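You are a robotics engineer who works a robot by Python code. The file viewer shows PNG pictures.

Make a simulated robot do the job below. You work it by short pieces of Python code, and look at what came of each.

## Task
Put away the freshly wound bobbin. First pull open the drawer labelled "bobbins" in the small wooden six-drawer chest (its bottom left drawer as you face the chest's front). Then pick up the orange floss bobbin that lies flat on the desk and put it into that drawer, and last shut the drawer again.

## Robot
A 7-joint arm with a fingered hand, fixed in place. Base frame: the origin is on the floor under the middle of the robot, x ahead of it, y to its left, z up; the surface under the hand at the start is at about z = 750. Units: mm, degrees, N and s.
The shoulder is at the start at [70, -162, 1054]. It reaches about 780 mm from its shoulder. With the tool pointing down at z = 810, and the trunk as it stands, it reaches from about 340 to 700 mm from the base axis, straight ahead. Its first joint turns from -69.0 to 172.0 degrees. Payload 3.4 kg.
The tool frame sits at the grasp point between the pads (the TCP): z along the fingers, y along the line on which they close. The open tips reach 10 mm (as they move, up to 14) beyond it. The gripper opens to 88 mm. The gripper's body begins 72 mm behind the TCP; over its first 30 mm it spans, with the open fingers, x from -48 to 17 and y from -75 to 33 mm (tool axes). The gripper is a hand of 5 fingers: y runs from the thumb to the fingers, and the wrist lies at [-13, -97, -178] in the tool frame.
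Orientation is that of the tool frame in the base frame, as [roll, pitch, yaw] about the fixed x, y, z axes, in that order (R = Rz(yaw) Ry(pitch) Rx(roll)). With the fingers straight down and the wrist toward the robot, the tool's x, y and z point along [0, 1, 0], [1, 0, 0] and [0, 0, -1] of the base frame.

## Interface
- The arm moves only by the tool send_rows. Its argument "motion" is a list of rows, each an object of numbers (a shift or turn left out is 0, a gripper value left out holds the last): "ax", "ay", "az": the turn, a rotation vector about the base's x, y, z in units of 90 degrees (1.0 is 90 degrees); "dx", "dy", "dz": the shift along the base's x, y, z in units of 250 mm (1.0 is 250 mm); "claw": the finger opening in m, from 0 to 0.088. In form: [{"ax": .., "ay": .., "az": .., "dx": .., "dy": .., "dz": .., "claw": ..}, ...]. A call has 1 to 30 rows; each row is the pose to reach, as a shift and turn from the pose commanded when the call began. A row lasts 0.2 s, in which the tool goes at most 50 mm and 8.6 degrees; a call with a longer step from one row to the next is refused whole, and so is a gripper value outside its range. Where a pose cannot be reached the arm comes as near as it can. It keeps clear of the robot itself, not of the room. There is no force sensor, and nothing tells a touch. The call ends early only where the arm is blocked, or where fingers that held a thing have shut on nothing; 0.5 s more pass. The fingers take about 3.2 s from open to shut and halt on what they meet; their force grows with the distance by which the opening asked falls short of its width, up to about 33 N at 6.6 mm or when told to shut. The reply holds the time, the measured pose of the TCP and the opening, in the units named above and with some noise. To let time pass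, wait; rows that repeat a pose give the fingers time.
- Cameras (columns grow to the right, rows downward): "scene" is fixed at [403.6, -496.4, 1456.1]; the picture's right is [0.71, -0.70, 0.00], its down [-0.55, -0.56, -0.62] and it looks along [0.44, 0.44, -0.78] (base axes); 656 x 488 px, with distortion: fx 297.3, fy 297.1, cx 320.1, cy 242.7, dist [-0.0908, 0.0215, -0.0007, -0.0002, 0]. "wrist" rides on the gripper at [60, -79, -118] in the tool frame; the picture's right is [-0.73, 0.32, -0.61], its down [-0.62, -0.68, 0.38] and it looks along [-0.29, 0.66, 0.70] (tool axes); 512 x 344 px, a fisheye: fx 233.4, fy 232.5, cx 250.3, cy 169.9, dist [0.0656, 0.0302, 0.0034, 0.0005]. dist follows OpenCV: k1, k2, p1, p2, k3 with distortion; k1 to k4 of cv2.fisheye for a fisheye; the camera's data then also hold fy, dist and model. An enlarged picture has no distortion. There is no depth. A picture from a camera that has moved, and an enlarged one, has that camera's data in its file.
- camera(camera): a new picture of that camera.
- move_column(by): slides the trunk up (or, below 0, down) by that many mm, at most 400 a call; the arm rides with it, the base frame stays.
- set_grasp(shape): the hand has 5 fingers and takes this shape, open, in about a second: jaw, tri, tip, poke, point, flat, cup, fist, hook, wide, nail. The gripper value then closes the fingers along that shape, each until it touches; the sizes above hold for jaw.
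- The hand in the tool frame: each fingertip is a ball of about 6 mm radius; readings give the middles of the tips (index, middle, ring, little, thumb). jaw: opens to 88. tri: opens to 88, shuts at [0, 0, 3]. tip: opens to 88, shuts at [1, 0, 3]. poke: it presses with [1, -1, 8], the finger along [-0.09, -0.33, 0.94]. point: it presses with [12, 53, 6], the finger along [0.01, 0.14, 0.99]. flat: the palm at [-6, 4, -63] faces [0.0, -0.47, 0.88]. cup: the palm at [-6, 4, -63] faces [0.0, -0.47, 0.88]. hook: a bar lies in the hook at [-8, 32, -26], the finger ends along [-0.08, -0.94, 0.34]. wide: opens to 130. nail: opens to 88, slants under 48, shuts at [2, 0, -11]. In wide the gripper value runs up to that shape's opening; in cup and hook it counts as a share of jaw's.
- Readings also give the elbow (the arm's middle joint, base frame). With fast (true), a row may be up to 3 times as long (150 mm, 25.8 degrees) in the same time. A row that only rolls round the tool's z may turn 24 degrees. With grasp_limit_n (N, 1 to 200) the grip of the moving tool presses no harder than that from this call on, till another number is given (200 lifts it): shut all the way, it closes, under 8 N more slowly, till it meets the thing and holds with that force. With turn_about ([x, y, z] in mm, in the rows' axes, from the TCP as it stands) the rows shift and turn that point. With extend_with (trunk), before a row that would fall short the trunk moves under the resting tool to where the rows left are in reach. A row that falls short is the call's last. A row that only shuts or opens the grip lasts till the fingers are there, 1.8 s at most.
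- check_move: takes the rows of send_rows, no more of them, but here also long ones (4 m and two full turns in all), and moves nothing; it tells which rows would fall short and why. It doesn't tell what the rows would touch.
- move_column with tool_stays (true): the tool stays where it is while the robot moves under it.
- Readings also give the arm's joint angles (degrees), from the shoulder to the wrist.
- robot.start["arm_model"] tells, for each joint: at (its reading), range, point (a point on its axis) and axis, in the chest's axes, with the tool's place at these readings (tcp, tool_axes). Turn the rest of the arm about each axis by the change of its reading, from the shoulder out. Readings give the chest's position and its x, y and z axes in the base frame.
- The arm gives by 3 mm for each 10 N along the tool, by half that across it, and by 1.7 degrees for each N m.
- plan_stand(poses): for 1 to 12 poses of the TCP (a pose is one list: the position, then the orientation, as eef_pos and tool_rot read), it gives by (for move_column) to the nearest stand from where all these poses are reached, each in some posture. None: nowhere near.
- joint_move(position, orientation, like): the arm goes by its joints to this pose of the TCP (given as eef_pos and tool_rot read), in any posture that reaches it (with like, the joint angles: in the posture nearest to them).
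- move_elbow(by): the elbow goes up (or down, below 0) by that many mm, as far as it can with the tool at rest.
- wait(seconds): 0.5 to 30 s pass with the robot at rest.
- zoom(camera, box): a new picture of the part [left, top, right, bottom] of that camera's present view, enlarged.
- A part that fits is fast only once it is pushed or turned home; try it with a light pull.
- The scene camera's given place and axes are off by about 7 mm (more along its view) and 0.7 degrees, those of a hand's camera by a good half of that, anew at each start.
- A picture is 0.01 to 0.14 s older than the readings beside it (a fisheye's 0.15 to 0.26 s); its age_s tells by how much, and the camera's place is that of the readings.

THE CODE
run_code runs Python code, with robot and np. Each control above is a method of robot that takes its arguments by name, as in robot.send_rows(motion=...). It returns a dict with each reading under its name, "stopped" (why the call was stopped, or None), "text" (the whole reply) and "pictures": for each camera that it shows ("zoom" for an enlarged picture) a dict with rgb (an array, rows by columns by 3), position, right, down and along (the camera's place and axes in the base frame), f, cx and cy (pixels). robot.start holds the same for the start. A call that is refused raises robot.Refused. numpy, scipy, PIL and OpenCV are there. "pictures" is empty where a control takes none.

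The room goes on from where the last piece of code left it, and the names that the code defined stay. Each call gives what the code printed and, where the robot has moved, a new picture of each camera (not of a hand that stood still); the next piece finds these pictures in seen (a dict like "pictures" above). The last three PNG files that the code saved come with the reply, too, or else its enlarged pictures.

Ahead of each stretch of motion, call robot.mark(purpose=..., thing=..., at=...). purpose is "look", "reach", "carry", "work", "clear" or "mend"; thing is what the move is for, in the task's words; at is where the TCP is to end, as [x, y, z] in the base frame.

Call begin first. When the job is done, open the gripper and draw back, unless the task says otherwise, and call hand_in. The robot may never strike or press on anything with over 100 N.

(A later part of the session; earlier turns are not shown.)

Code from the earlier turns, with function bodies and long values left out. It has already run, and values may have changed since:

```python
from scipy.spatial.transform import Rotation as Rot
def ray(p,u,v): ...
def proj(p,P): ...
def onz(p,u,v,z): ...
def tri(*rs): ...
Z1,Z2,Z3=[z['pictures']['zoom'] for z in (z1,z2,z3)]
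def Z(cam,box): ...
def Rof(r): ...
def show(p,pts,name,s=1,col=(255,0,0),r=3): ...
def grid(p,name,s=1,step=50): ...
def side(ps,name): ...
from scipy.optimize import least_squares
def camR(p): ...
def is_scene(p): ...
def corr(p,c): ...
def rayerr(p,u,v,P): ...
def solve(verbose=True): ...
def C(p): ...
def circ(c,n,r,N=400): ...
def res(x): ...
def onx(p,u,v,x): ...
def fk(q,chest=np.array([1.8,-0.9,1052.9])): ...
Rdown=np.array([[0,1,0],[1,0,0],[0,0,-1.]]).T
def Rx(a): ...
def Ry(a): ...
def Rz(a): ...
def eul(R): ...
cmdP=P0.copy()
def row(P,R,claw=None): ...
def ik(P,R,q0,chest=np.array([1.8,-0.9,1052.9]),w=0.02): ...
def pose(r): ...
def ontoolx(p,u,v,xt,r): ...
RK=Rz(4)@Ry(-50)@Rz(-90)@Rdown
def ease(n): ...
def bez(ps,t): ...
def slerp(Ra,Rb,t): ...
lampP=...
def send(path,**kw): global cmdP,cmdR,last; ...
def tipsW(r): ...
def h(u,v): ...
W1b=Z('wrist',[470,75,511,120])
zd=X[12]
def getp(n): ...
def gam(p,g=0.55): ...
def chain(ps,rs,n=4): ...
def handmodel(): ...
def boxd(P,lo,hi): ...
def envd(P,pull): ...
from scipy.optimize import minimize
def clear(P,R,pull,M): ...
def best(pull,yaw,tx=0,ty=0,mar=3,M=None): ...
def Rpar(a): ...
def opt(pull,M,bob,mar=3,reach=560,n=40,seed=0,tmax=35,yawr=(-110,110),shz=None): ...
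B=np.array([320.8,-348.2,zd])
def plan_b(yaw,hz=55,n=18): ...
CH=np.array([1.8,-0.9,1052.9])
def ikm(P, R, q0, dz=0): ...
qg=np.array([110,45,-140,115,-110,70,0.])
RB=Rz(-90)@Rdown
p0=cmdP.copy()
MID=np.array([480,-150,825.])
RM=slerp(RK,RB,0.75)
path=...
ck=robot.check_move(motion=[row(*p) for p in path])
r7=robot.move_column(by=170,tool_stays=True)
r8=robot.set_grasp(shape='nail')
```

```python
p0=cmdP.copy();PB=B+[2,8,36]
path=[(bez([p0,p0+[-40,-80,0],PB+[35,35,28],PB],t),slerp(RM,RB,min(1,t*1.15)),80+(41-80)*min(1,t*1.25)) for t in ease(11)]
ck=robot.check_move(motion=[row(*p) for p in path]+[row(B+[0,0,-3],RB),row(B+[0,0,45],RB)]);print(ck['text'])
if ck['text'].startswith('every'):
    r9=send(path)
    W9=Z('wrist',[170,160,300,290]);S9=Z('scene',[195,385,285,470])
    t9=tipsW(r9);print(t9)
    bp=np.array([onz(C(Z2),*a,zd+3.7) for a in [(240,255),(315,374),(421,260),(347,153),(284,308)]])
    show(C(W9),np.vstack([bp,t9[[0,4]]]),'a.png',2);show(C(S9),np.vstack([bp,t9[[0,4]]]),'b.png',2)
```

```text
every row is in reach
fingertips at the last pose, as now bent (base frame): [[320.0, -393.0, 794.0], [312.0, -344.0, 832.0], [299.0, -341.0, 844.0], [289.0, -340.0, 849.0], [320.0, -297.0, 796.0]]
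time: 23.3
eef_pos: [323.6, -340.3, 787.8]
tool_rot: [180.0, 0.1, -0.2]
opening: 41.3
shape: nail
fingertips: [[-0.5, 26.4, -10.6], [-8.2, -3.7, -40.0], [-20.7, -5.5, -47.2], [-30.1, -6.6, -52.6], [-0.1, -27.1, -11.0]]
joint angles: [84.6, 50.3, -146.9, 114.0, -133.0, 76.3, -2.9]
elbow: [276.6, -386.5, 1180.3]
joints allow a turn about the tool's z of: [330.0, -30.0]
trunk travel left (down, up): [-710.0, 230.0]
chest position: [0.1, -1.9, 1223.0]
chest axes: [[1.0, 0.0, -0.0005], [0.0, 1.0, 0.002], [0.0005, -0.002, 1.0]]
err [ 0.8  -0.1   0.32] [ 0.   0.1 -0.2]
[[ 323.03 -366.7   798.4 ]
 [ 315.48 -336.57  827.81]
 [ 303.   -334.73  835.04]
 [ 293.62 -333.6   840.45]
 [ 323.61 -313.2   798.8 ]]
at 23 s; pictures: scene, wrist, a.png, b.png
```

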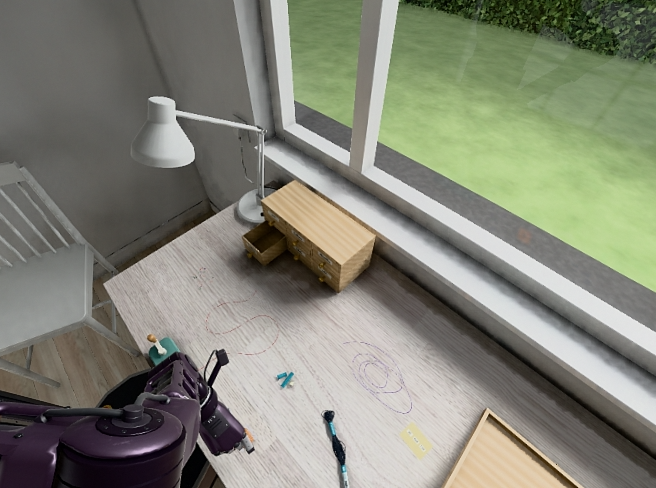

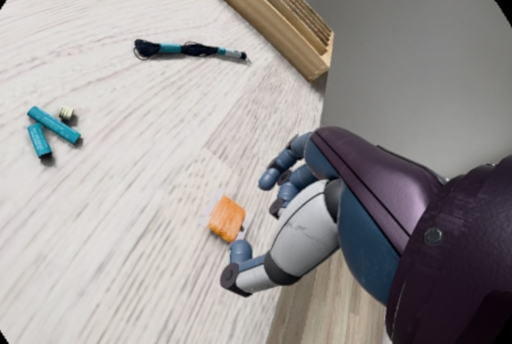

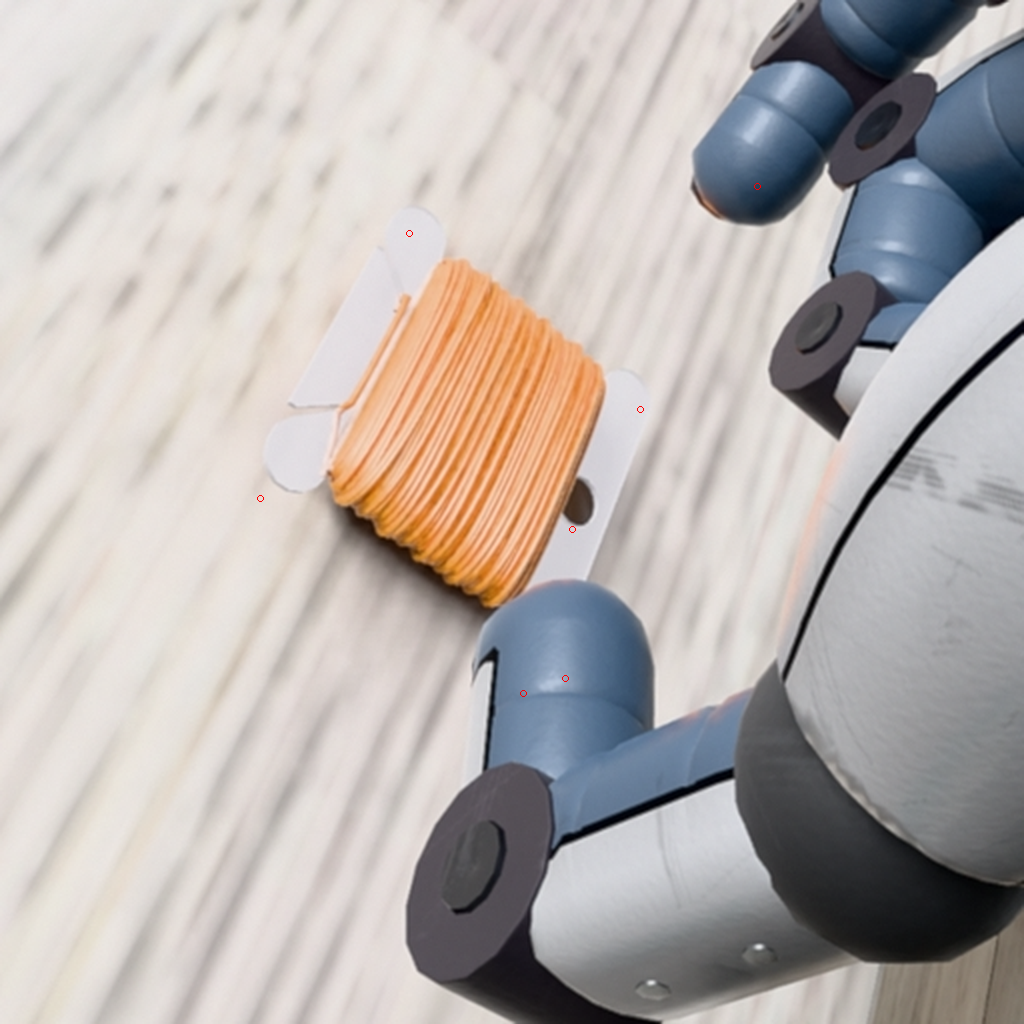

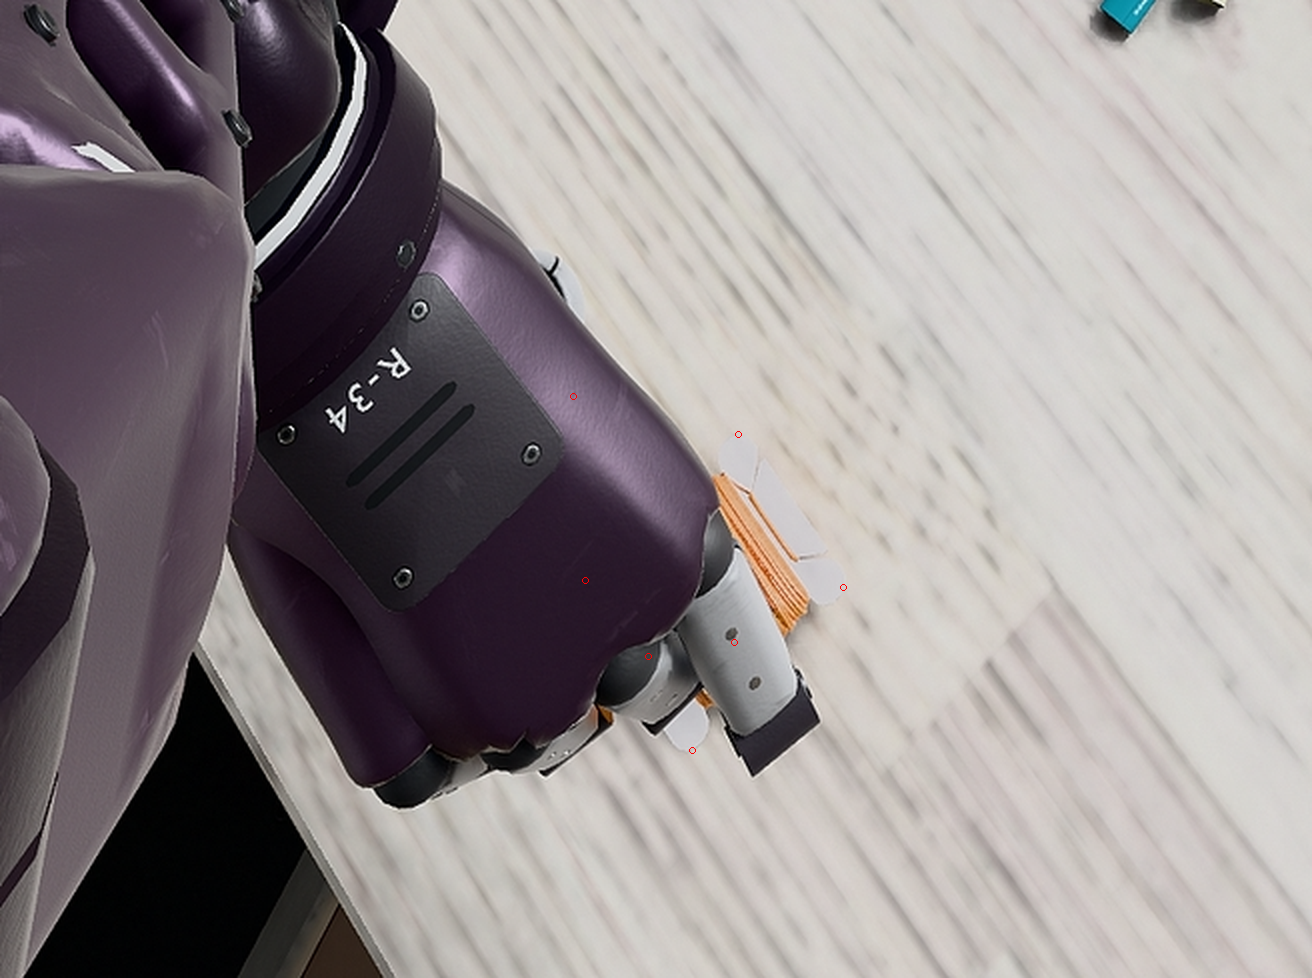

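```python
W9b=Z('wrist',[200,115,360,305]);show(W9b,None,'a.png',2)
for n,a,b in [('hole',(284,308),(578,501)),('slitL',(362,168),(292,406)),('slitR',(411,237),(380,246))]:
    print(n,*tri(ray(C(Z2),*a),ray(C(W9),*h(*b))))
for nm,(u,v,xt) in {'thIP':(470,865,8.7),'idxDIP':(787,20,8),'midDIP':(817,327,-1.5),'midPIP':(878,125,0)}.items(): print(nm,ontoolx(C(W9),*h(u,v),xt,r9))
W9c=Z('wrist',[10,85,100,175]);show(C(W9c),[getp('t1'),getp('t2')],'b.png',2)
show(C(W1b),bp,'c.png',2)
```

```text
hole [ 306.36 -349.44  758.29] [1.1, 1.1]
slitL [ 341.26 -337.78  759.92] [1.0, 1.0]
slitR [ 341.11 -360.48  757.89] [0.9, 0.9]
thIP [  8.7  -46.8  -23.93]
idxDIP [  8.   37.9 -19.3]
midDIP [ -1.5    3.32 -26.86]
midPIP [  0.    25.41 -28.32]
at 23 s; pictures: a.png, b.png, c.png
```

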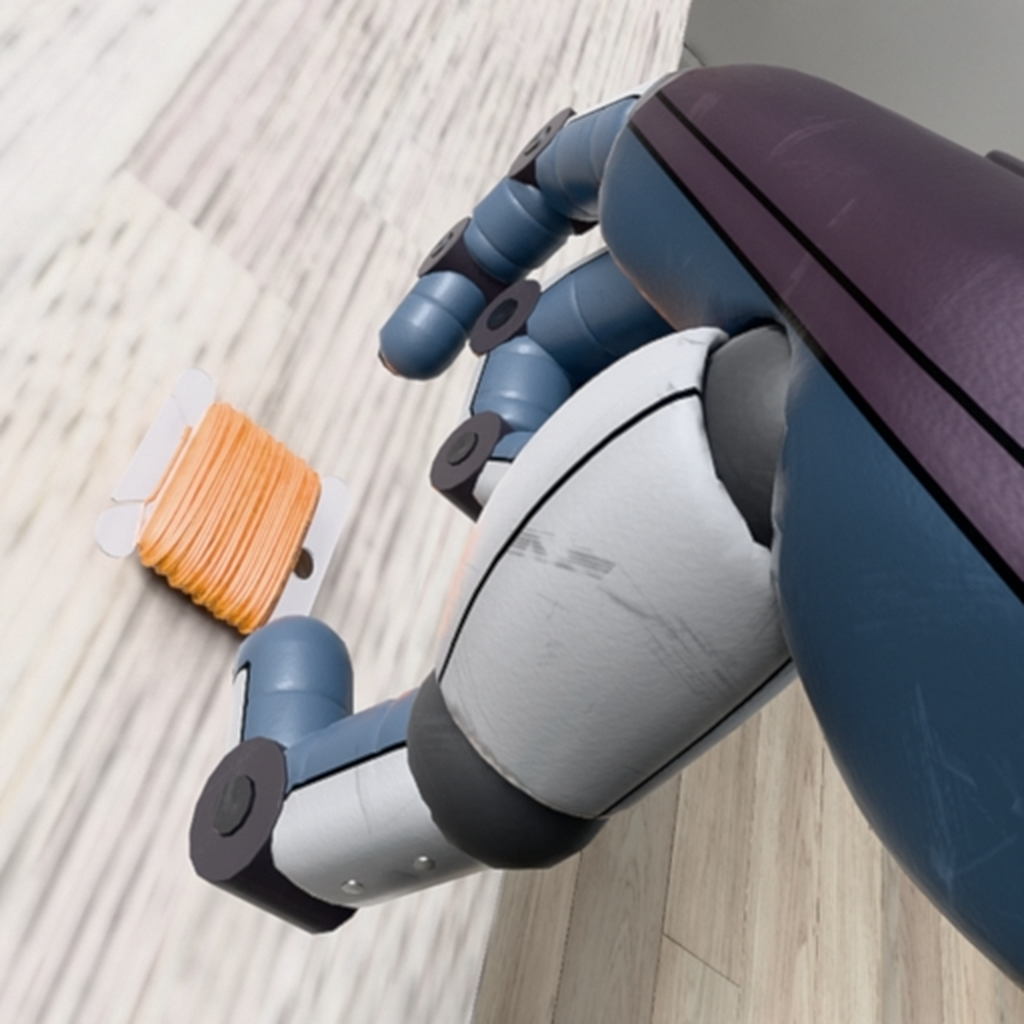

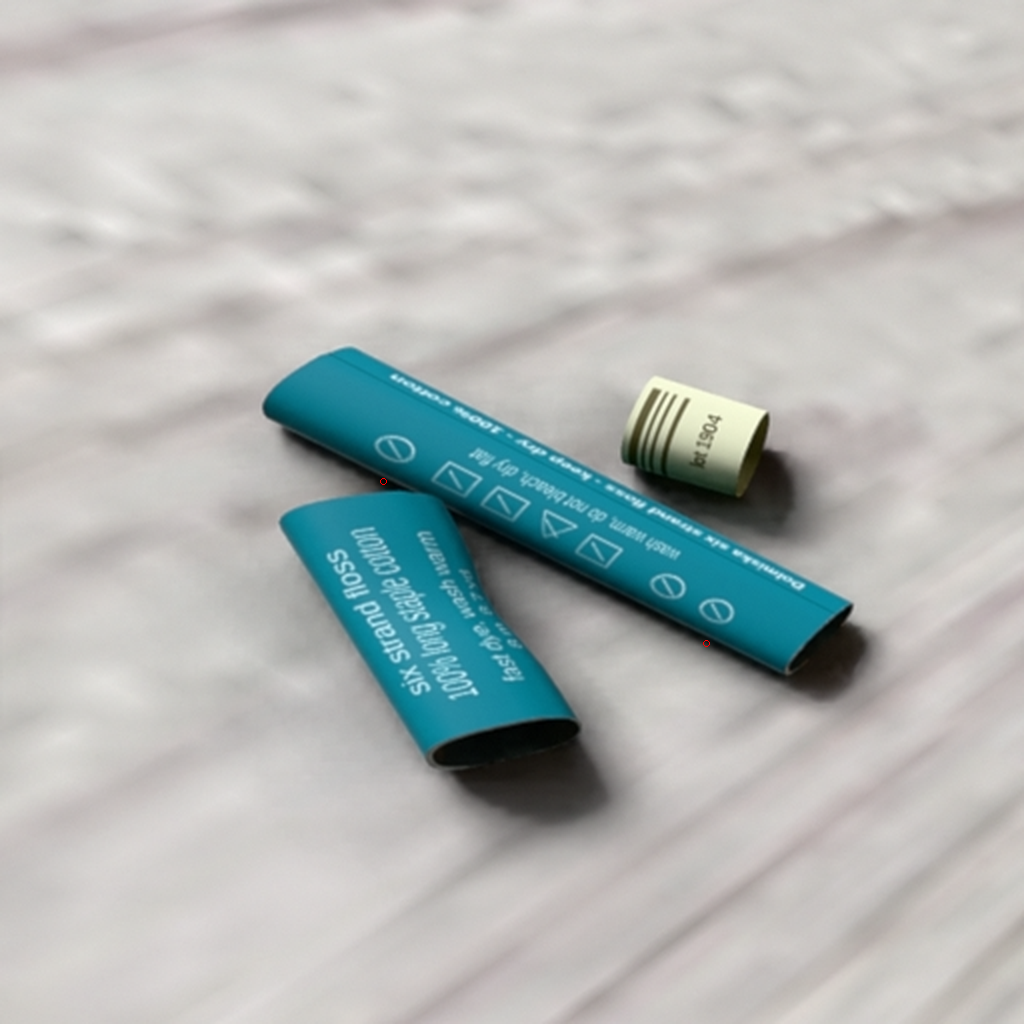

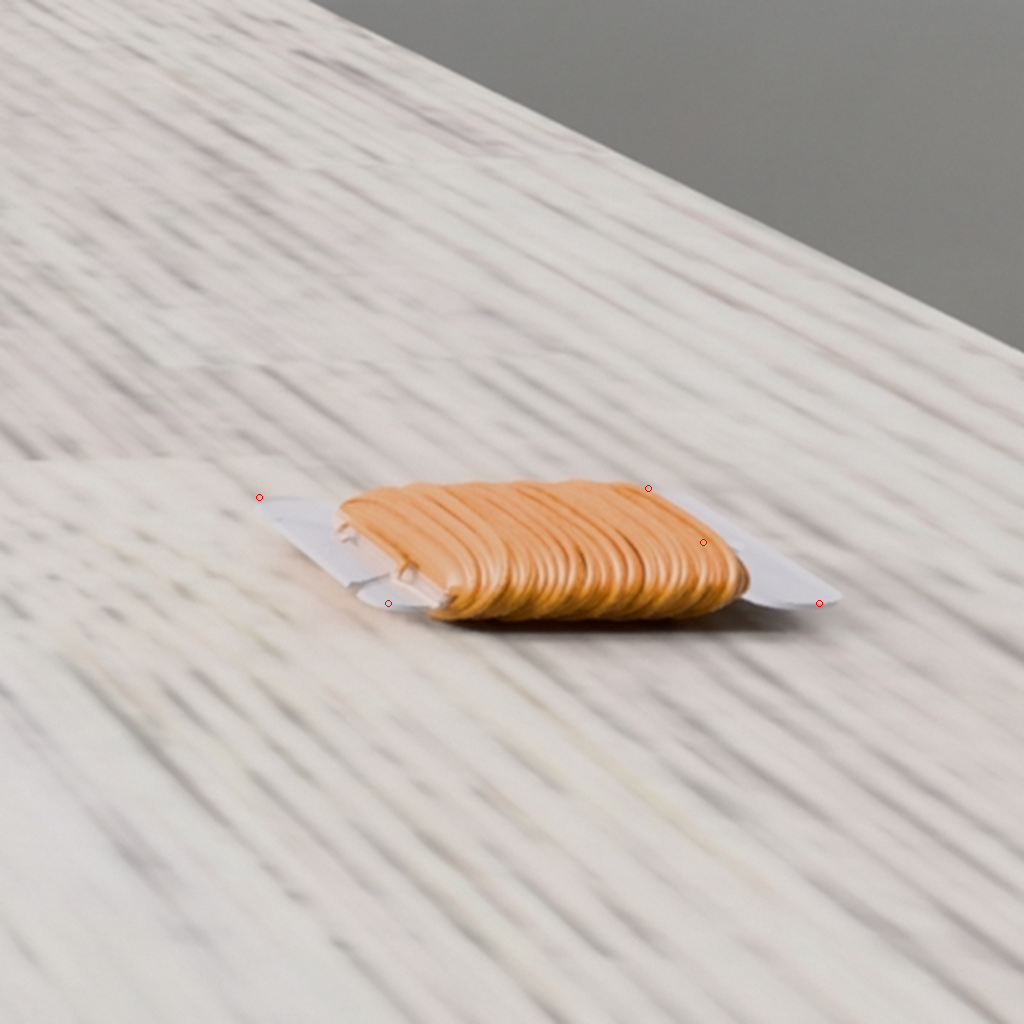

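```python
for nm,(u,v,xt) in {'idxPIP':(538,147,11.5),'idxDIP':(444,245,8),'thMCP':(515,765,0),'thCMC':(810,430,0)}.items(): print(nm,ontoolx(C(W9b),*h(u,v),xt,r9))
print('idxPIP scene',ontoolx(C(S9),*h(775,728),3.5,r9))
def rest(mid=True):
    S=[]
    if mid: S+=chain([(-7,30,-69),(-7.5,25.4,-28.5),(-8,3.3,-27),(-8,-4,-40)],[8.5,8,7.5,6.5])
    S+=chain([(-22,26,-65),(-23,23,-29),(-22,3,-31),(-21,-5,-46)],[8.5,8,7.5,6.5])
    S+=chain([(-36,17,-65),(-35,14,-35.5),(-32.5,-2,-36),(-31,-7,-50)],[9,8,7.5,6.5])
    for x,y in((7,20),(-7,22),(-22,18),(-36,10)): S+=chain([(x,y,-74),(x*0.8-3,-30,-110)],[12,16],6)
    S+=chain([(-13,-50,-115),(-13,-64,-134),(-13,-97,-178)],[31,33,42])
    S+=chain([(64,-88,-128),(67,-95,-135)],[20,20],1)
    return S
def nailmodel(o):
    d=(o-41)/2
    return np.array(chain([(-.5,26.4+d,-10.6),(1,38+d,-19.3),(4,44+d*.6,-41),(10,26,-67)],[6.5,7.5,8,8.5])+chain([(0,-27-d,-11),(0,-46.8-d*.9,-24),(0,-39-d*.4,-46),(2,-25,-62),(2,-12,-75)],[7,8.5,11,14,12])+rest())
def trimodel(o,two=True):
    d=(o-31)/2
    S=chain([(7.3 if two else 0,21.7+d,3.5),(8 if two else 2,26+d*.9,-10),(9 if two else 5,31+d*.7,-30),(10,26,-67)],[6.5,7.5,8,8.5])+chain([(0,-22.7-d,2),(0,-32-d*.6,-16),(0,-34-d*.2,-42),(2,-23,-60),(2,-12,-75)],[7,8.5,11,14,12])
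    if two:S+=chain([(-8,22+d,3.3),(-8,28+d*.9,-10),(-8,34+d*.7,-32),(-7,30,-69)],[6.5,7.5,8,8.5])
    return np.array(S+rest(not two))
def bobm(z): return np.array([[x,y,z,1.0] for x in(-18,18) for y in(-18,18)]+[[x,y,z,3] for x in(-10,10) for y in(-12,12)],float)
print('nail',opt(91,nailmodel(38),bobm(-8),n=50,tmax=45,mar=3,reach=563,yawr=(-100,0)))
print('tri',opt(91,trimodel(35),bobm(6),n=50,tmax=45,mar=3,reach=563,yawr=(-100,0)))
print('tip',opt(91,trimodel(35,False),bobm(6),n=50,tmax=45,mar=3,reach=563,yawr=(-100,0)))
```

```text
idxPIP [ 11.5   41.02 -41.23]
idxDIP [  8.    37.29 -20.02]
thMCP [ -0.   -40.66 -51.28]
thCMC [  0.   -14.04 -77.24]
idxPIP scene [  3.5   51.35 -64.69]
nail [(np.float64(794.9), array([676.,  -2., 787., -49., -28.,   6.]))]
tri [(np.float64(772.9), array([665.,  12., 779., -53.,  -2.,   8.])), (np.float64(800.4), array([642.,   8., 806., -85.,   1.,  19.])), (np.float64(817.7), array([657.,  26., 823., -26., -17., -16.]))]
tip [(np.float64(772.1), array([670.,   6., 778., -52., -13.,   8.])), (np.float64(798.5), array([640.,   4., 804., -89.,  -1.,  22.])), (np.float64(806.4), array([668.,  28., 811., -10., -17., -15.]))]
at 23 s; pictures: none, as the robot has not moved
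```

```python
obs=[(onz(C(Z2),284,308,zd+3.3),W9,*h(578,501)),(onz(C(Z2),362,168,zd+3.3),W9,*h(292,406)),(onz(C(Z2),411,237,zd+3.3),W9,*h(380,246)),(getp('t1'),W9c,*h(394,448)),(getp('t2'),W9c,*h(716,610))]
def pnp(obs,sr=0.25):
    def rs(x):
        out=[]
        for P,p,u,v in obs:
            o,d=ray(C(p),u,v);o=o+x[:3];d=Rot.from_rotvec(np.radians(x[3:])).apply(d);out.append(((P-o)-d*((P-o)@d))/0.4)
        return np.concatenate(out+[x[3:]/sr,x[:3]/4])
    s=least_squares(rs,np.zeros(6));return s.x,np.sqrt(np.diag(np.linalg.inv(s.jac.T@s.jac))),s.cost
print(pnp(obs),pnp(obs,0.01))
for zc in(755,756.5,758):
    c=np.array([onz(C(W9),*h(*a),zc) for a in[(446,260),(606,371),(331,488),(497,604)]]);print(zc,c.mean(0),c[:,:2].ravel())
# fingertip centres as the wrist camera sees them
for nm,(u,v),i in(('index',(757,163),0),('thumb',(567,667),4)):
    print(nm,onz(C(W9),*h(u,v),t9[i][2]),t9[i])
print(W9['position'],pose(r9)[0]+pose(r9)[1]@[60,-79,-118])
```

```text
(array([-1.25,  2.65, -1.38, -0.01, -0.02, -0.13]), array([0.83, 0.71, 0.55, 0.24, 0.22, 0.15]), np.float64(3.3298086846548034)) (array([-1.37,  2.64, -1.38,  0.  , -0.  , -0.  ]), array([0.19, 0.27, 0.44, 0.01, 0.01, 0.01]), np.float64(3.8367610189723735))
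755 [ 321.28 -351.5   755.  ] [ 333.42 -366.48  308.85 -368.09  332.84 -335.63  310.04 -335.83]
756.5 [ 321.91 -350.64  756.5 ] [ 333.93 -365.46  309.6  -367.06  333.35 -334.91  310.78 -335.11]
758 [ 322.54 -349.77  758.  ] [ 334.44 -364.45  310.34 -366.03  333.87 -334.2   311.51 -334.39]
index [ 324.01 -369.09  798.4 ] [ 323.03 -366.7   798.4 ]
thumb [ 323.85 -314.01  798.8 ] [ 323.61 -313.2   798.8 ]
[ 383.9 -261.3  907. ] [ 384.08 -261.51  905.7 ]
at 23 s; pictures: none, as the robot has not moved
```

```python
GB=np.array([320.3,-350.2,745.6]);p0=cmdP.copy()
robot.mark(purpose='reach',thing='orange floss bobbin',at=[float(v) for v in GB])
ts=[.14,.33,.53,.72,.87,.96,1]
r10=send([(bez([p0,GB+[0,0,24],GB+[0,0,14],GB],t),RB) for t in ts])
W10=Z('wrist',[205,150,325,290]);t10=tipsW(r10);print(t10)
show(C(W10),t10[[0,4]],'a.png',2)
```

```text
time: 25.2
eef_pos: [320.8, -349.0, 747.0]
tool_rot: [180.0, 0.1, -0.2]
opening: 41.1
shape: nail
fingertips: [[-0.5, 26.4, -10.6], [-8.2, -3.7, -40.0], [-20.7, -5.5, -47.2], [-30.1, -6.6, -52.6], [-0.1, -27.1, -11.0]]
joint angles: [74.8, 49.6, -142.0, 105.5, -136.5, 73.3, -4.1]
elbow: [269.0, -386.3, 1148.5]
joints allow a turn about the tool's z of: [240.0, -30.0]
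trunk travel left (down, up): [-710.0, 230.0]
chest position: [0.0, -1.8, 1223.5]
chest axes: [[1.0, 0.0, -0.0004], [0.0, 1.0, 0.002], [0.0004, -0.002, 1.0]]
err [0.5 1.2 1.4] [ 0.   0.1 -0.2]
[[ 320.23 -375.4   757.6 ]
 [ 312.68 -345.27  787.01]
 [ 300.2  -343.43  794.24]
 [ 290.82 -342.3   799.65]
 [ 320.81 -321.9   758.  ]]
at 25 s; pictures: scene, wrist, a.png
```

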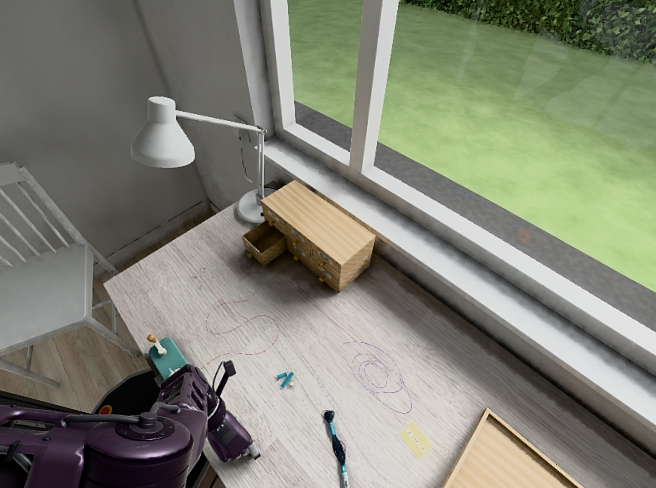

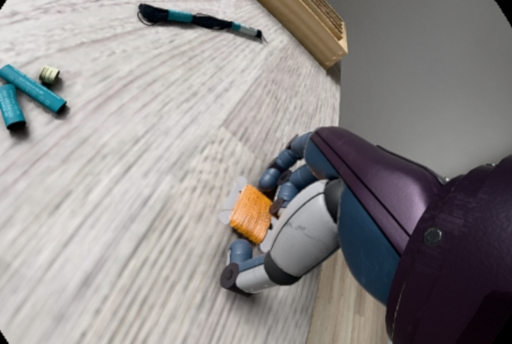

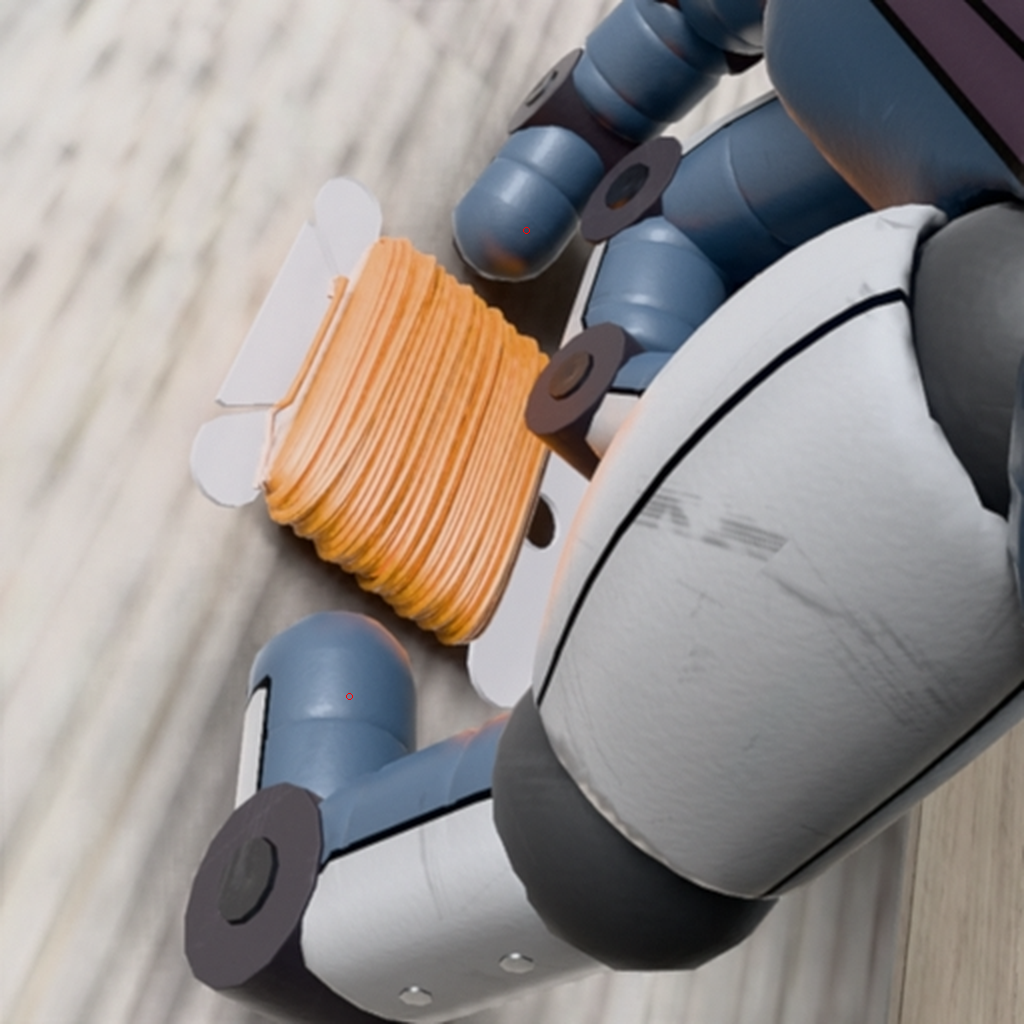

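```python
for n,a,b in [('slitL',(292,406),(218,403)),('slitR',(380,246),(309,222)),('knot',(405,296),(340,279))]:
    p,e=tri(ray(C(W9),*h(*a)),ray(C(W10),*h(*b)));print(n,p,e)
obs=[(onz(C(Z2),284,308,zd+3.3),W10,*h(537,521)),(onz(C(Z2),362,168,zd+3.3),W10,*h(218,403)),(onz(C(Z2),411,237,zd+3.3),W10,*h(309,222))]
print(pnp(obs,0.05),W10['position'],W9['position'])
W10c=Z('wrist',[0,55,80,135]);show(C(W10c),[getp('t1'),getp('t2')],'a.png',2)
W10d=Z('wrist',[245,160,295,210]);show(gam(W10d,0.7),None,'b.png',1)
```

```text
slitL [ 335.77 -348.21  739.09] [0.5, 0.5]
slitR [ 336.75 -371.01  741.5 ] [0.5, 0.5]
knot [ 331.46 -366.34  743.31] [0.5, 0.5]
(array([-0.76,  1.97,  1.12, -0.  , -0.  ,  0.  ]), array([0.69, 1.  , 1.39, 0.05, 0.05, 0.05]), np.float64(2.7760212469695946)) [ 380.6 -270.1  863.2] [ 383.9 -261.3  907. ]
at 25 s; pictures: a.png, b.png
```

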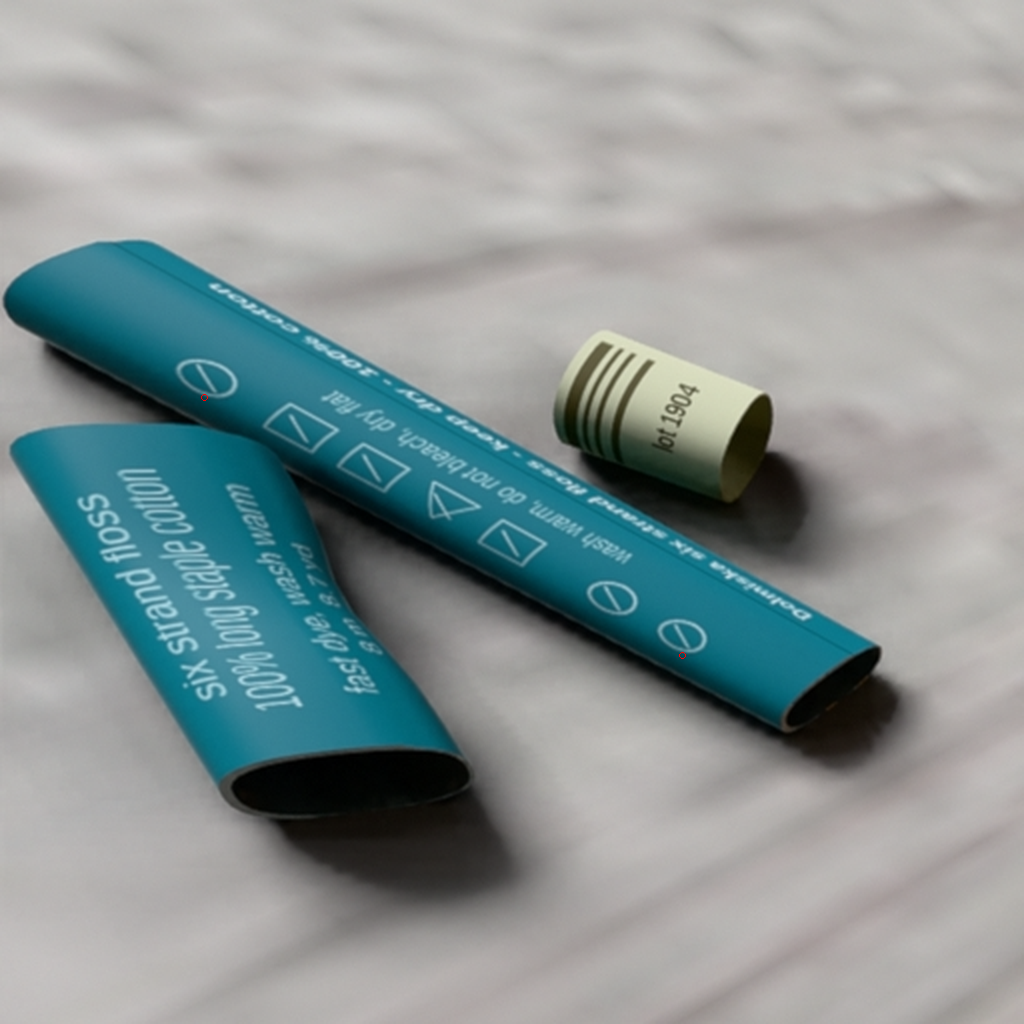

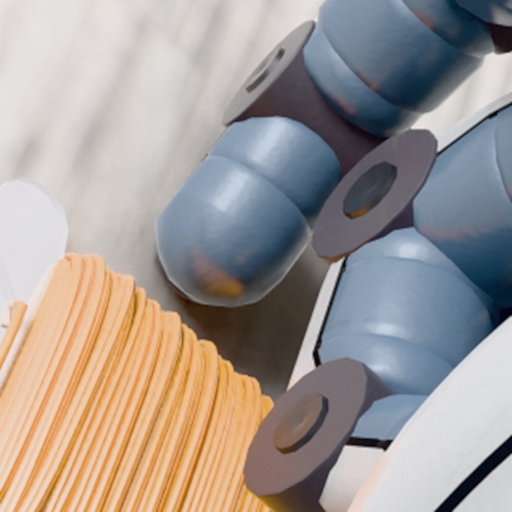

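```python
r11=send([(GB,RB,0)],grasp_limit_n=5)
W11=Z('wrist',[205,150,325,290])
if 20<r11['opening']<35:
    robot.mark(purpose='carry',thing='orange floss bobbin',at=[672,0,789])
    r12=send([(GB+[0,0,z],RB) for z in(6,14,22,30,38)])
    W12=Z('wrist',[205,150,325,290])
```

```text
time: 26.5
eef_pos: [319.6, -347.5, 747.0]
tool_rot: [180.0, 0.1, -0.2]
opening: 25.4
shape: nail
fingertips: [[1.9, 18.0, -9.6], [-7.0, -3.4, -44.7], [-21.6, -6.4, -49.7], [-30.7, -7.5, -54.7], [2.2, -21.2, -11.7]]
joint angles: [74.9, 49.7, -142.0, 105.7, -136.5, 73.3, -4.1]
elbow: [269.0, -386.3, 1148.5]
joints allow a turn about the tool's z of: [240.0, -30.0]
trunk travel left (down, up): [-710.0, 230.0]
chest position: [-1.4, -2.0, 1225.1]
chest axes: [[1.0, 0.0, -0.0003], [0.0, 1.0, 0.0017], [0.0003, -0.0017, 1.0]]
err [-0.7  2.7  1.4] [ 0.   0.1 -0.2]
time: 28.0
eef_pos: [319.0, -348.7, 785.1]
tool_rot: [180.0, 0.1, -0.2]
opening: 23.8
shape: nail
fingertips: [[1.9, 18.0, -9.6], [-6.9, -1.9, -48.1], [-21.1, -4.2, -54.1], [-31.4, -5.2, -57.9], [1.5, -20.1, -10.4]]
joint angles: [81.1, 54.1, -142.4, 113.2, -135.5, 77.9, -6.3]
elbow: [256.6, -403.4, 1172.0]
joints allow a turn about the tool's z of: [330.0, -30.0]
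trunk travel left (down, up): [-710.0, 230.0]
chest position: [-1.2, -2.5, 1225.0]
chest axes: [[1.0, 0.0, -0.0004], [0.0, 1.0, 0.002], [0.0004, -0.002, 1.0]]
err [-1.3  1.5  1.5] [ 0.   0.1 -0.2]
at 28 s; pictures: scene, wrist, 102_zoom.png, 104_zoom.png
```

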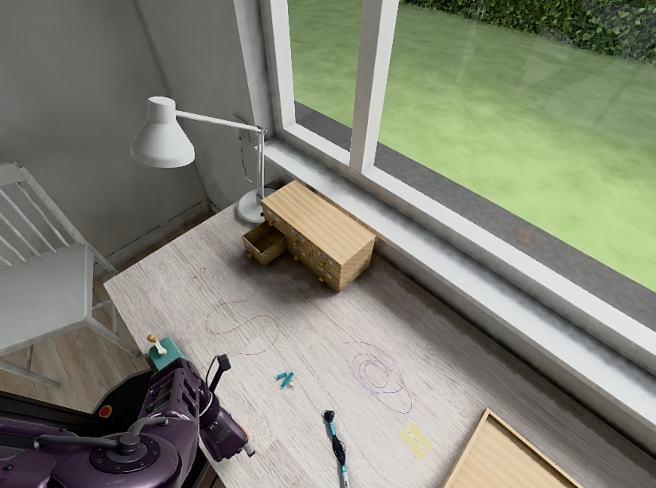

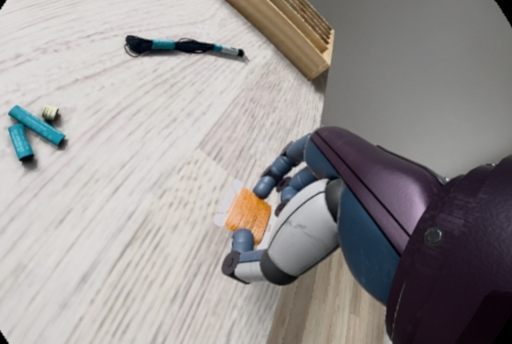

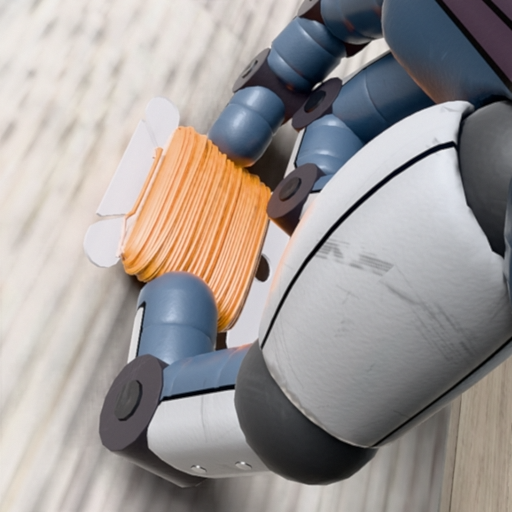

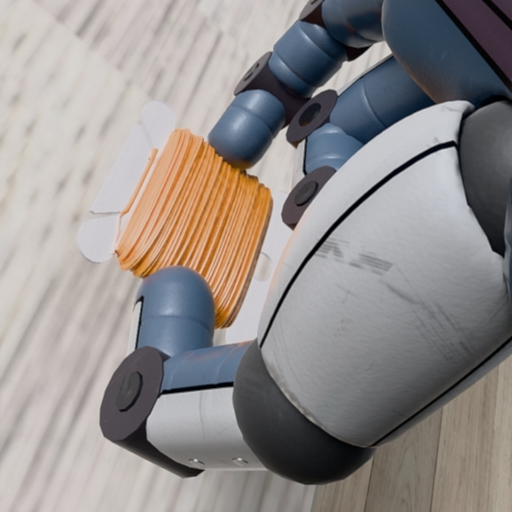

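```python
for nm,(u,v,xt) in {'idxDIP':(252,74,9.5),'idxPIP':(310,8,12.5),'thIP':(128,390,10),'thMCP':(305,405,1),'midPIP':(309,116,0),'midDIP':(304,192,-1)}.items(): print(nm,ontoolx(C(W12),u,v,xt,r12))
def ontoolz(p,u,v,zt,r):
    P,R=pose(r);o,d=ray(p,u,v);o=R.T@(o-P);d=R.T@d;return o+d*(zt-o[2])/d[2]
for a in[(157,102),(90,260),(78,240),(263,267),(281,192)]:print(a,ontoolz(C(W12),*a,-9,r12))
def nailmodel(o):
    d=(o-41)/2
    return np.array(chain([(1,26.4+d,-10.2),(2,37.6+d,-19.5),(4.5,41.5+d*.6,-40.5),(10,26,-67)],[6.5,7.5,8,8.5])+chain([(1,-27.5-d,-11),(1,-46.8-d*.8,-24),(1,-40-d*.3,-51),(2,-25,-64),(2,-14,-77)],[7,8.5,11,14,12])+rest())
BM=np.array([[x+1,y-1,-9,1.0] for x in(-18,18) for y in(-18,0,18)]+[[x+1,y-1,-9,3] for x in(-10,10) for y in(-12,12)],float)
for mar in (3,4.5):
  for tm in (15,30,45):
    print(mar,tm,opt(91,nailmodel(34),BM,n=30,tmax=tm,mar=mar,reach=563,yawr=(-100,10)))
```

```text
idxDIP [  9.5   27.06 -16.93]
idxPIP [ 12.5   32.8  -34.63]
thIP [ 10.   -40.61 -19.43]
thMCP [  1.   -40.57 -46.53]
midPIP [  0.    18.51 -26.85]
midDIP [ -1.    -0.58 -30.94]
(157, 102) [22.08 12.15 -9.  ]
(90, 260) [ 19.98 -22.53  -9.  ]
(78, 240) [ 23.42 -20.91  -9.  ]
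(263, 267) [-12.55  -2.69  -9.  ]
(281, 192) [-11.16  14.68  -9.  ]
3 15 [(np.float64(798.3), array([668.,   1., 790., -48., -15.,   2.]))]
3 30 [(np.float64(797.4), array([672.,  -2., 789., -48., -21.,   3.])), (np.float64(818.4), array([652.,  23., 810.,  -7.,   5., -19.]))]
3 45 [(np.float64(797.4), array([672.,  -2., 789., -48., -21.,   3.])), (np.float64(818.4), array([652.,  23., 810.,  -7.,   5., -19.]))]
4.5 15 [(np.float64(801.3), array([669.,  -0., 793., -48., -15.,   2.]))]
4.5 30 [(np.float64(800.2), array([675.,  -9., 792., -46., -25.,   1.]))]
4.5 45 [(np.float64(800.2), array([675.,  -9., 792., -46., -25.,   1.])), (np.float64(821.5), array([653.,  22., 813.,  -6.,   2., -25.]))]
at 28 s; pictures: none, as the robot has not moved
```

```python
def rest(mid=True):
    S=[]
    S+=chain([(-7,30,-69),(-7.5,22,-27.5),(-8,1,-29),(-8,-3,-44)],[8.5,8,7.5,6.5])
    S+=chain([(-22,26,-65),(-23,20,-28.5),(-22,1,-33),(-21,-5,-50)],[8.5,8,7.5,6.5])
    S+=chain([(-36,17,-65),(-35,11,-35.5),(-32.5,-4,-39),(-31,-7,-54)],[9,8,7.5,6.5])
    for x,y in((7,20),(-7,22),(-22,18),(-36,10)): S+=chain([(x,y,-74),(x*0.8-3,-30,-110)],[12,16],6)
    S+=chain([(-13,-50,-115),(-13,-64,-134),(-13,-97,-178)],[31,33,42])
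    S+=chain([(64,-88,-128),(67,-95,-135)],[20,20],1)
    return S
BM=np.array([[x+3.5,y-3.5,-9,1.0] for x in(-19,19) for y in(-18,0,18)]+[[x+3.5,y-3,-9,3] for x in(-10,10) for y in(-12,12)],float)
for yr in((-200,-100),(-100,0),(0,100),(100,180)):
    res_=opt(91,nailmodel(33),BM,n=60,tmax=60,mar=3.5,reach=563,yawr=yr,shz=980)
    for o in res_:
        print(o,ik(o[1][:3],Rpar(o[1][3:]),np.array([90,-11,-126,33,-94,69,-78.]),CH+[0,0,-73]))
```

```text
(np.float64(819.0), array([ 685.,   32.,  807., -100.,   42.,   20.])) (array([  97.18,   -3.37, -111.56,   33.45,  -76.79,   70.79,  -30.87]), np.float64(0.018889271844571905))
(np.float64(821.1), array([ 683.,   28.,  810., -121.,   49.,    9.])) (array([  96.59,   -1.95, -108.81,   31.75,  -71.44,   72.22,  -20.73]), np.float64(0.02207639228541881))
(np.float64(830.8), array([ 632.,  -25.,  821., -200.,   29.,  -14.])) (array([ 103.85,    1.21, -127.56,   33.9 ,  -36.89,   81.  ,   35.63]), np.float64(0.040307808814413204))
(np.float64(837.7), array([ 681.,   -8.,  827., -169.,   48.,   -8.])) (array([  99.29,    1.12, -110.11,   33.4 ,  -65.56,   74.94,   13.22]), np.float64(0.032734126055184255))
(np.float64(794.1), array([676., -13., 788., -48., -39.,  -2.])) (array([  89.22,  -23.  , -147.  ,   27.38, -113.02,   81.  ,  -69.8 ]), np.float64(12.33120339959829))
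(np.float64(807.6), array([678.,  -4., 800., 100.,  26., -36.])) (array([ 115.15,    7.52, -147.  ,   80.83, -131.81,    6.54, -172.  ]), np.float64(54.209123114212936))
(np.float64(809.1), array([669.,  20., 803.,  75., -20., -32.])) (array([ 101.26,   21.22, -124.56,   74.94, -149.66,   -1.05, -134.45]), np.float64(0.01988498549648159))
(np.float64(815.6), array([657., -20., 809.,  31.,   7., -34.])) (array([ 109.79,    2.65, -129.95,   67.52, -102.13,   51.48, -148.31]), np.float64(0.015530230733320055))
(np.float64(816.4), array([648., -14., 806.,   0.,  16.,   3.])) (array([  99.16,    6.53, -108.7 ,   45.71,  -82.45,   65.94, -138.95]), np.float64(0.01571931369279144))
(np.float64(800.9), array([689.,  14., 793., 121.,  19., -38.])) (array([ 104.22,    5.34, -147.  ,   47.67, -164.  ,  -40.9 , -152.24]), np.float64(29.30305770456672))
at 28 s; pictures: none, as the robot has not moved
```

```python
RP=Rpar([-48,-18,2])
print(best(91,-48,-18,2,mar=3.5,M=np.vstack([nailmodel(33),BM])))
for dz in(0,-30,-60): print(dz,ikm(np.array([670,0,790.]),RP,np.array([90,-11,-126,33,-94,69,-78.]),dz),ikm(np.array([660,0,840.]),RP,np.array([90,-11,-126,33,-94,69,-78.]),dz))
for nm,R in {'a':Ry(-30)@Rz(-48)@Rdown,'b':Ry(-40)@Rz(-48)@Rdown,'c':Ry(-25)@RP}.items():
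    for dz in(0,-30): print(nm,dz,[ikm(np.array([x,9,778.])-R@[2,0,-11],R,np.array([90,-11,-126,53,-104,69,-50.]),dz) for x in(575,682)])
```

```text
(np.float64(792.0), array([670.,  -2.]), np.float64(4.2))
0 (array([  86.,  -17., -133.,   31., -112.,   75.,  -70.]), np.float64(5.8), 0.0) (array([ 100.,  -16., -141.,   46.,  -99.,   75.,  -64.]), np.float64(5.8), 0.0)
-30 (array([  93.,  -17., -139.,   37., -103.,   75.,  -68.]), np.float64(6.1), 0.0) (array([ 104.,  -16., -142.,   48.,  -96.,   76.,  -66.]), np.float64(5.4), 0.0)
-60 (array([  99.,  -17., -141.,   41.,  -98.,   75.,  -69.]), np.float64(6.0), 0.0) (array([ 108.,  -16., -142.,   49.,  -92.,   76.,  -68.]), np.float64(5.1), 0.0)
a 0 [(array([ 101.,  -11., -144.,   86., -123.,   78.,  -10.]), np.float64(3.1), 0.0), (array([  86.,  -10., -133.,   48., -129.,   68.,  -38.]), np.float64(13.1), 0.0)]
a -30 [(array([ 106.,  -11., -143.,   89., -120.,   77.,  -11.]), np.float64(3.8), 0.0), (array([  92.,   -9., -135.,   53., -125.,   69.,  -38.]), np.float64(12.3), 0.0)]
b 0 [(array([  99.,  -15., -149.,   87., -128.,   83.,    2.]), np.float64(-1.9), 0.0), (array([  85.,  -11., -137.,   51., -139.,   71.,  -25.]), np.float64(9.8), 0.0)]
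b -30 [(array([ 105.,  -15., -148.,   90., -125.,   82.,    1.]), np.float64(-1.0), 0.0), (array([  91.,  -10., -138.,   56., -135.,   72.,  -25.]), np.float64(8.8), 0.0)]
c 0 [(array([  97.,  -22., -153.,   77., -117.,   87.,   -8.]), np.float64(-5.7), 0.0), (array([  76.,  -18., -133.,   30., -140.,   76.,  -41.]), np.float64(4.8), 0.0)]
c -30 [(array([ 103.,  -22., -152.,   81., -114.,   86.,   -9.]), np.float64(-4.8), 0.0), (array([  85.,  -18., -143.,   40., -128.,   77.,  -37.]), np.float64(4.1), 0.0)]
at 28 s; pictures: none, as the robot has not moved
```

```python
p0=cmdP.copy();MID2=np.array([505,-150,835.]);RM2=slerp(RB,RP,0.4)
path=[(bez([p0,p0+[25,20,22],MID2+[-65,-70,-10],MID2],t),slerp(RB,RM2,t**1.5)) for t in ease(11)]
ck=robot.check_move(motion=[row(*p) for p in path]);print(ck['text'])
if ck['text'].startswith('every'):
    robot.mark(purpose='carry',thing='orange floss bobbin',at=[670,-1,791])
    r13=send(path)
    if r13['stopped'] is None and r13['opening']>20:
        r14=robot.move_column(by=-195,tool_stays=True);print(r14['text'])
        W14=Z('wrist',[205,150,325,290])
```

```text
every row is in reach
fingertips at the last pose, as now bent (base frame): [[511.0, -165.0, 848.0], [494.0, -144.0, 883.0], [479.0, -146.0, 888.0], [469.0, -147.0, 891.0], [500.0, -128.0, 844.0]]
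time: 30.8
eef_pos: [504.9, -148.1, 835.6]
tool_rot: [173.1, -2.4, 17.0]
opening: 23.8
shape: nail
fingertips: [[1.9, 18.0, -9.6], [-6.9, -1.9, -48.1], [-21.1, -4.2, -54.1], [-31.4, -5.2, -57.9], [1.5, -20.1, -10.4]]
joint angles: [89.7, 9.5, -140.5, 85.6, -109.5, 78.8, -18.6]
elbow: [377.7, -192.3, 1201.1]
joints allow a turn about the tool's z of: [50.0, -130.0]
trunk travel left (down, up): [-710.0, 230.0]
chest position: [1.5, -1.0, 1224.0]
chest axes: [[1.0, 0.0, -0.0011], [0.0, 1.0, 0.0011], [0.0011, -0.0011, 1.0]]
err [-0.1  1.9  0.6] [0.09 0.01 0.05]
time: 34.1
eef_pos: [506.0, -149.2, 835.9]
tool_rot: [173.1, -2.4, 17.0]
opening: 23.8
shape: nail
fingertips: [[1.9, 18.0, -9.6], [-6.9, -1.9, -48.1], [-21.1, -4.2, -54.1], [-31.4, -5.2, -57.9], [1.5, -20.1, -10.4]]
joint angles: [122.0, 11.5, -141.7, 103.1, -89.3, 80.6, -27.8]
elbow: [340.3, -205.3, 1174.6]
trunk travel left (down, up): [-515.0, 425.0]
chest position: [0.4, -1.4, 1030.5]
chest axes: [[1.0, 0.0, -0.001], [0.0, 1.0, 0.0011], [0.001, -0.0011, 1.0]]
at 34 s; pictures: scene, wrist, 109_zoom.png
```

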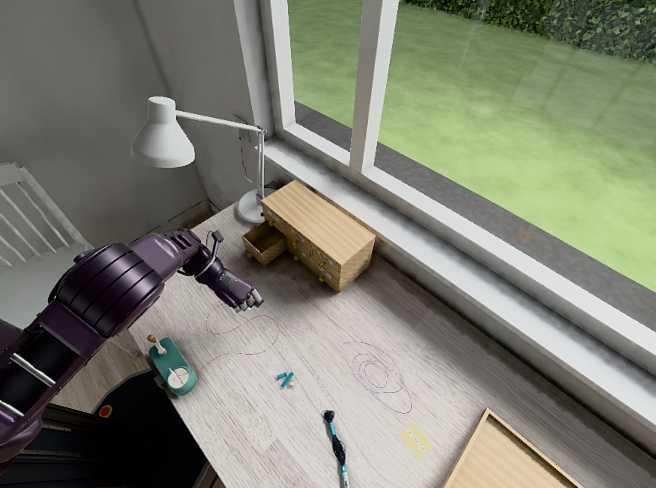

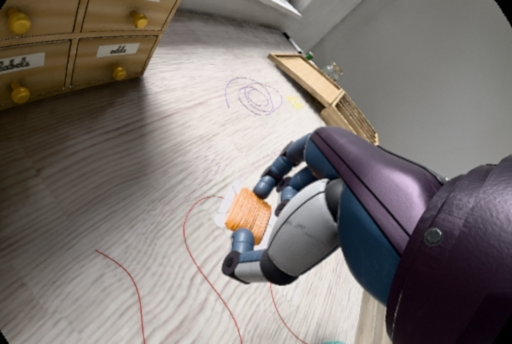

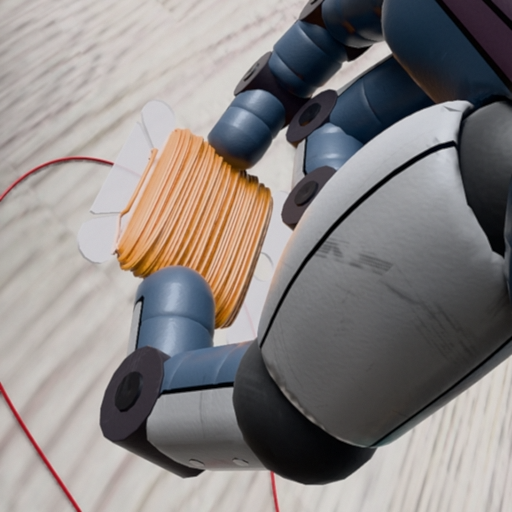

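```python
M24=np.vstack([nailmodel(24),BM]);M33=np.vstack([nailmodel(33),BM])
names=['front','right','left','chest','chestR','chestL','knobU','neckU','knobU2','knobL2']
for z in (835,825,815,808,802,797,792,789):
    s=minimize(lambda x:-min(clear(np.array([x[0],x[1],z]),RP,91,M).min() for M in(M24,M33)),[668,-1],method='Nelder-Mead')
    print(z,s.x,round(-s.fun,1),clear(np.array([*s.x,z]),RP,91,M33).min(0)[[0,1,2,3,6]])
OV=np.array([662,0,822.]);p0=cmdP.copy()
path=[(bez([p0,p0+[50,60,8],OV+[-28,-14,26],OV],t),slerp(RM2,RP,min(1,t*1.2))) for t in ease(11)]
q=np.array(r14['joint angles']);ch=np.array(r14['chest position'])
for P,R in path:
    q,e=ik(P,R,q,ch);pts=fk(q,ch)[2]
    arm=np.linspace(pts[3],pts[5],12)
    print(P,round(clear(P,R,91,M24).min(),1),q,round(e,1),'lamp to forearm axis',round(np.linalg.norm(lampP[:,None]-arm[None],axis=2).min()))
print(robot.check_move(motion=[row(*p) for p in path]+[row([670,-1,791],RP)])['text'])
```

```text
835 [-2.76e+46 -2.07e+43] 2.7647350312638294e+46 [2.76e+46 2.76e+46 2.76e+46 2.76e+46 2.76e+46]
825 [-2.76e+46 -2.07e+43] 2.7647350312638294e+46 [2.76e+46 2.76e+46 2.76e+46 2.76e+46 2.76e+46]
815 [668.  -1.] 6.7 [ 8.02 18.05  9.08 13.23  6.72]
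808 [671.9  -3.7] 9.3 [ 9.33 12.01  9.38  9.33 13.72]
802 [672.56  -4.23] 8.7 [ 8.67 10.39  8.85  8.67 10.39]
797 [672.19  -5.06] 7.3 [7.28 7.28 8.87 9.04 8.12]
792 [669.8  -2.6] 4.2 [ 4.24  4.24  5.83 11.43  4.79]
789 [669.5   -1.64] 3.0 [ 2.96  2.96  4.11 11.73  2.98]
[ 513.83 -139.58  836.34] 117.6 [ 121.      9.72 -141.37  100.64  -89.73   80.65  -29.38] 0.0 lamp to forearm axis 169
[ 526.55 -125.11  838.  ] 100.3 [ 120.02    7.23 -140.74   97.29  -90.2    80.81  -31.68] 0.0 lamp to forearm axis 156
[ 542.71 -107.46  839.67] 79.5 [ 118.68    4.2  -140.13   92.74  -90.86   80.87  -34.81] 0.0 lamp to forearm axis 140
[561.48 -87.79 840.95] 58.0 [ 116.95    0.84 -139.7    87.09  -91.75   80.73  -38.72] 0.0 lamp to forearm axis 125
[581.62 -67.57 841.43] 41.0 [ 114.85   -2.65 -139.54   80.58  -92.88   80.27  -43.22] 0.0 lamp to forearm axis 113
[601.67 -48.37 840.74] 30.5 [ 112.42   -6.02 -139.71   73.64  -94.22   79.4   -48.  ] 0.0 lamp to forearm axis 105
[620.16 -31.6  838.67] 23.3 [ 109.81   -9.06 -140.17   66.83  -95.69   78.13  -52.67] 0.0 lamp to forearm axis 101
[635.89 -18.28 835.27] 17.9 [ 107.22  -11.55 -140.85   60.8   -97.23   76.53  -56.8 ] 0.0 lamp to forearm axis 101
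[648.13  -8.82 830.88] 15.8 [ 104.55  -13.56 -141.39   54.92  -98.07   75.36  -60.35] 0.0 lamp to forearm axis 103
[656.72  -2.99 826.16] 7.1 [ 101.7   -15.28 -141.54   48.59  -97.89   75.14  -63.55] 0.0 lamp to forearm axis 105
[662.   0. 822.] 1.9 [  99.6   -16.43 -141.72   44.2   -97.86   74.89  -65.71] 0.0 lamp to forearm axis 107
every row is in reach
fingertips at the last pose, as now bent (base frame): [[681.0, -9.0, 807.0], [653.0, 7.0, 837.0], [640.0, 0.0, 841.0], [631.0, -5.0, 844.0], [657.0, 18.0, 796.0]]
at 34 s; pictures: scene, wrist
```

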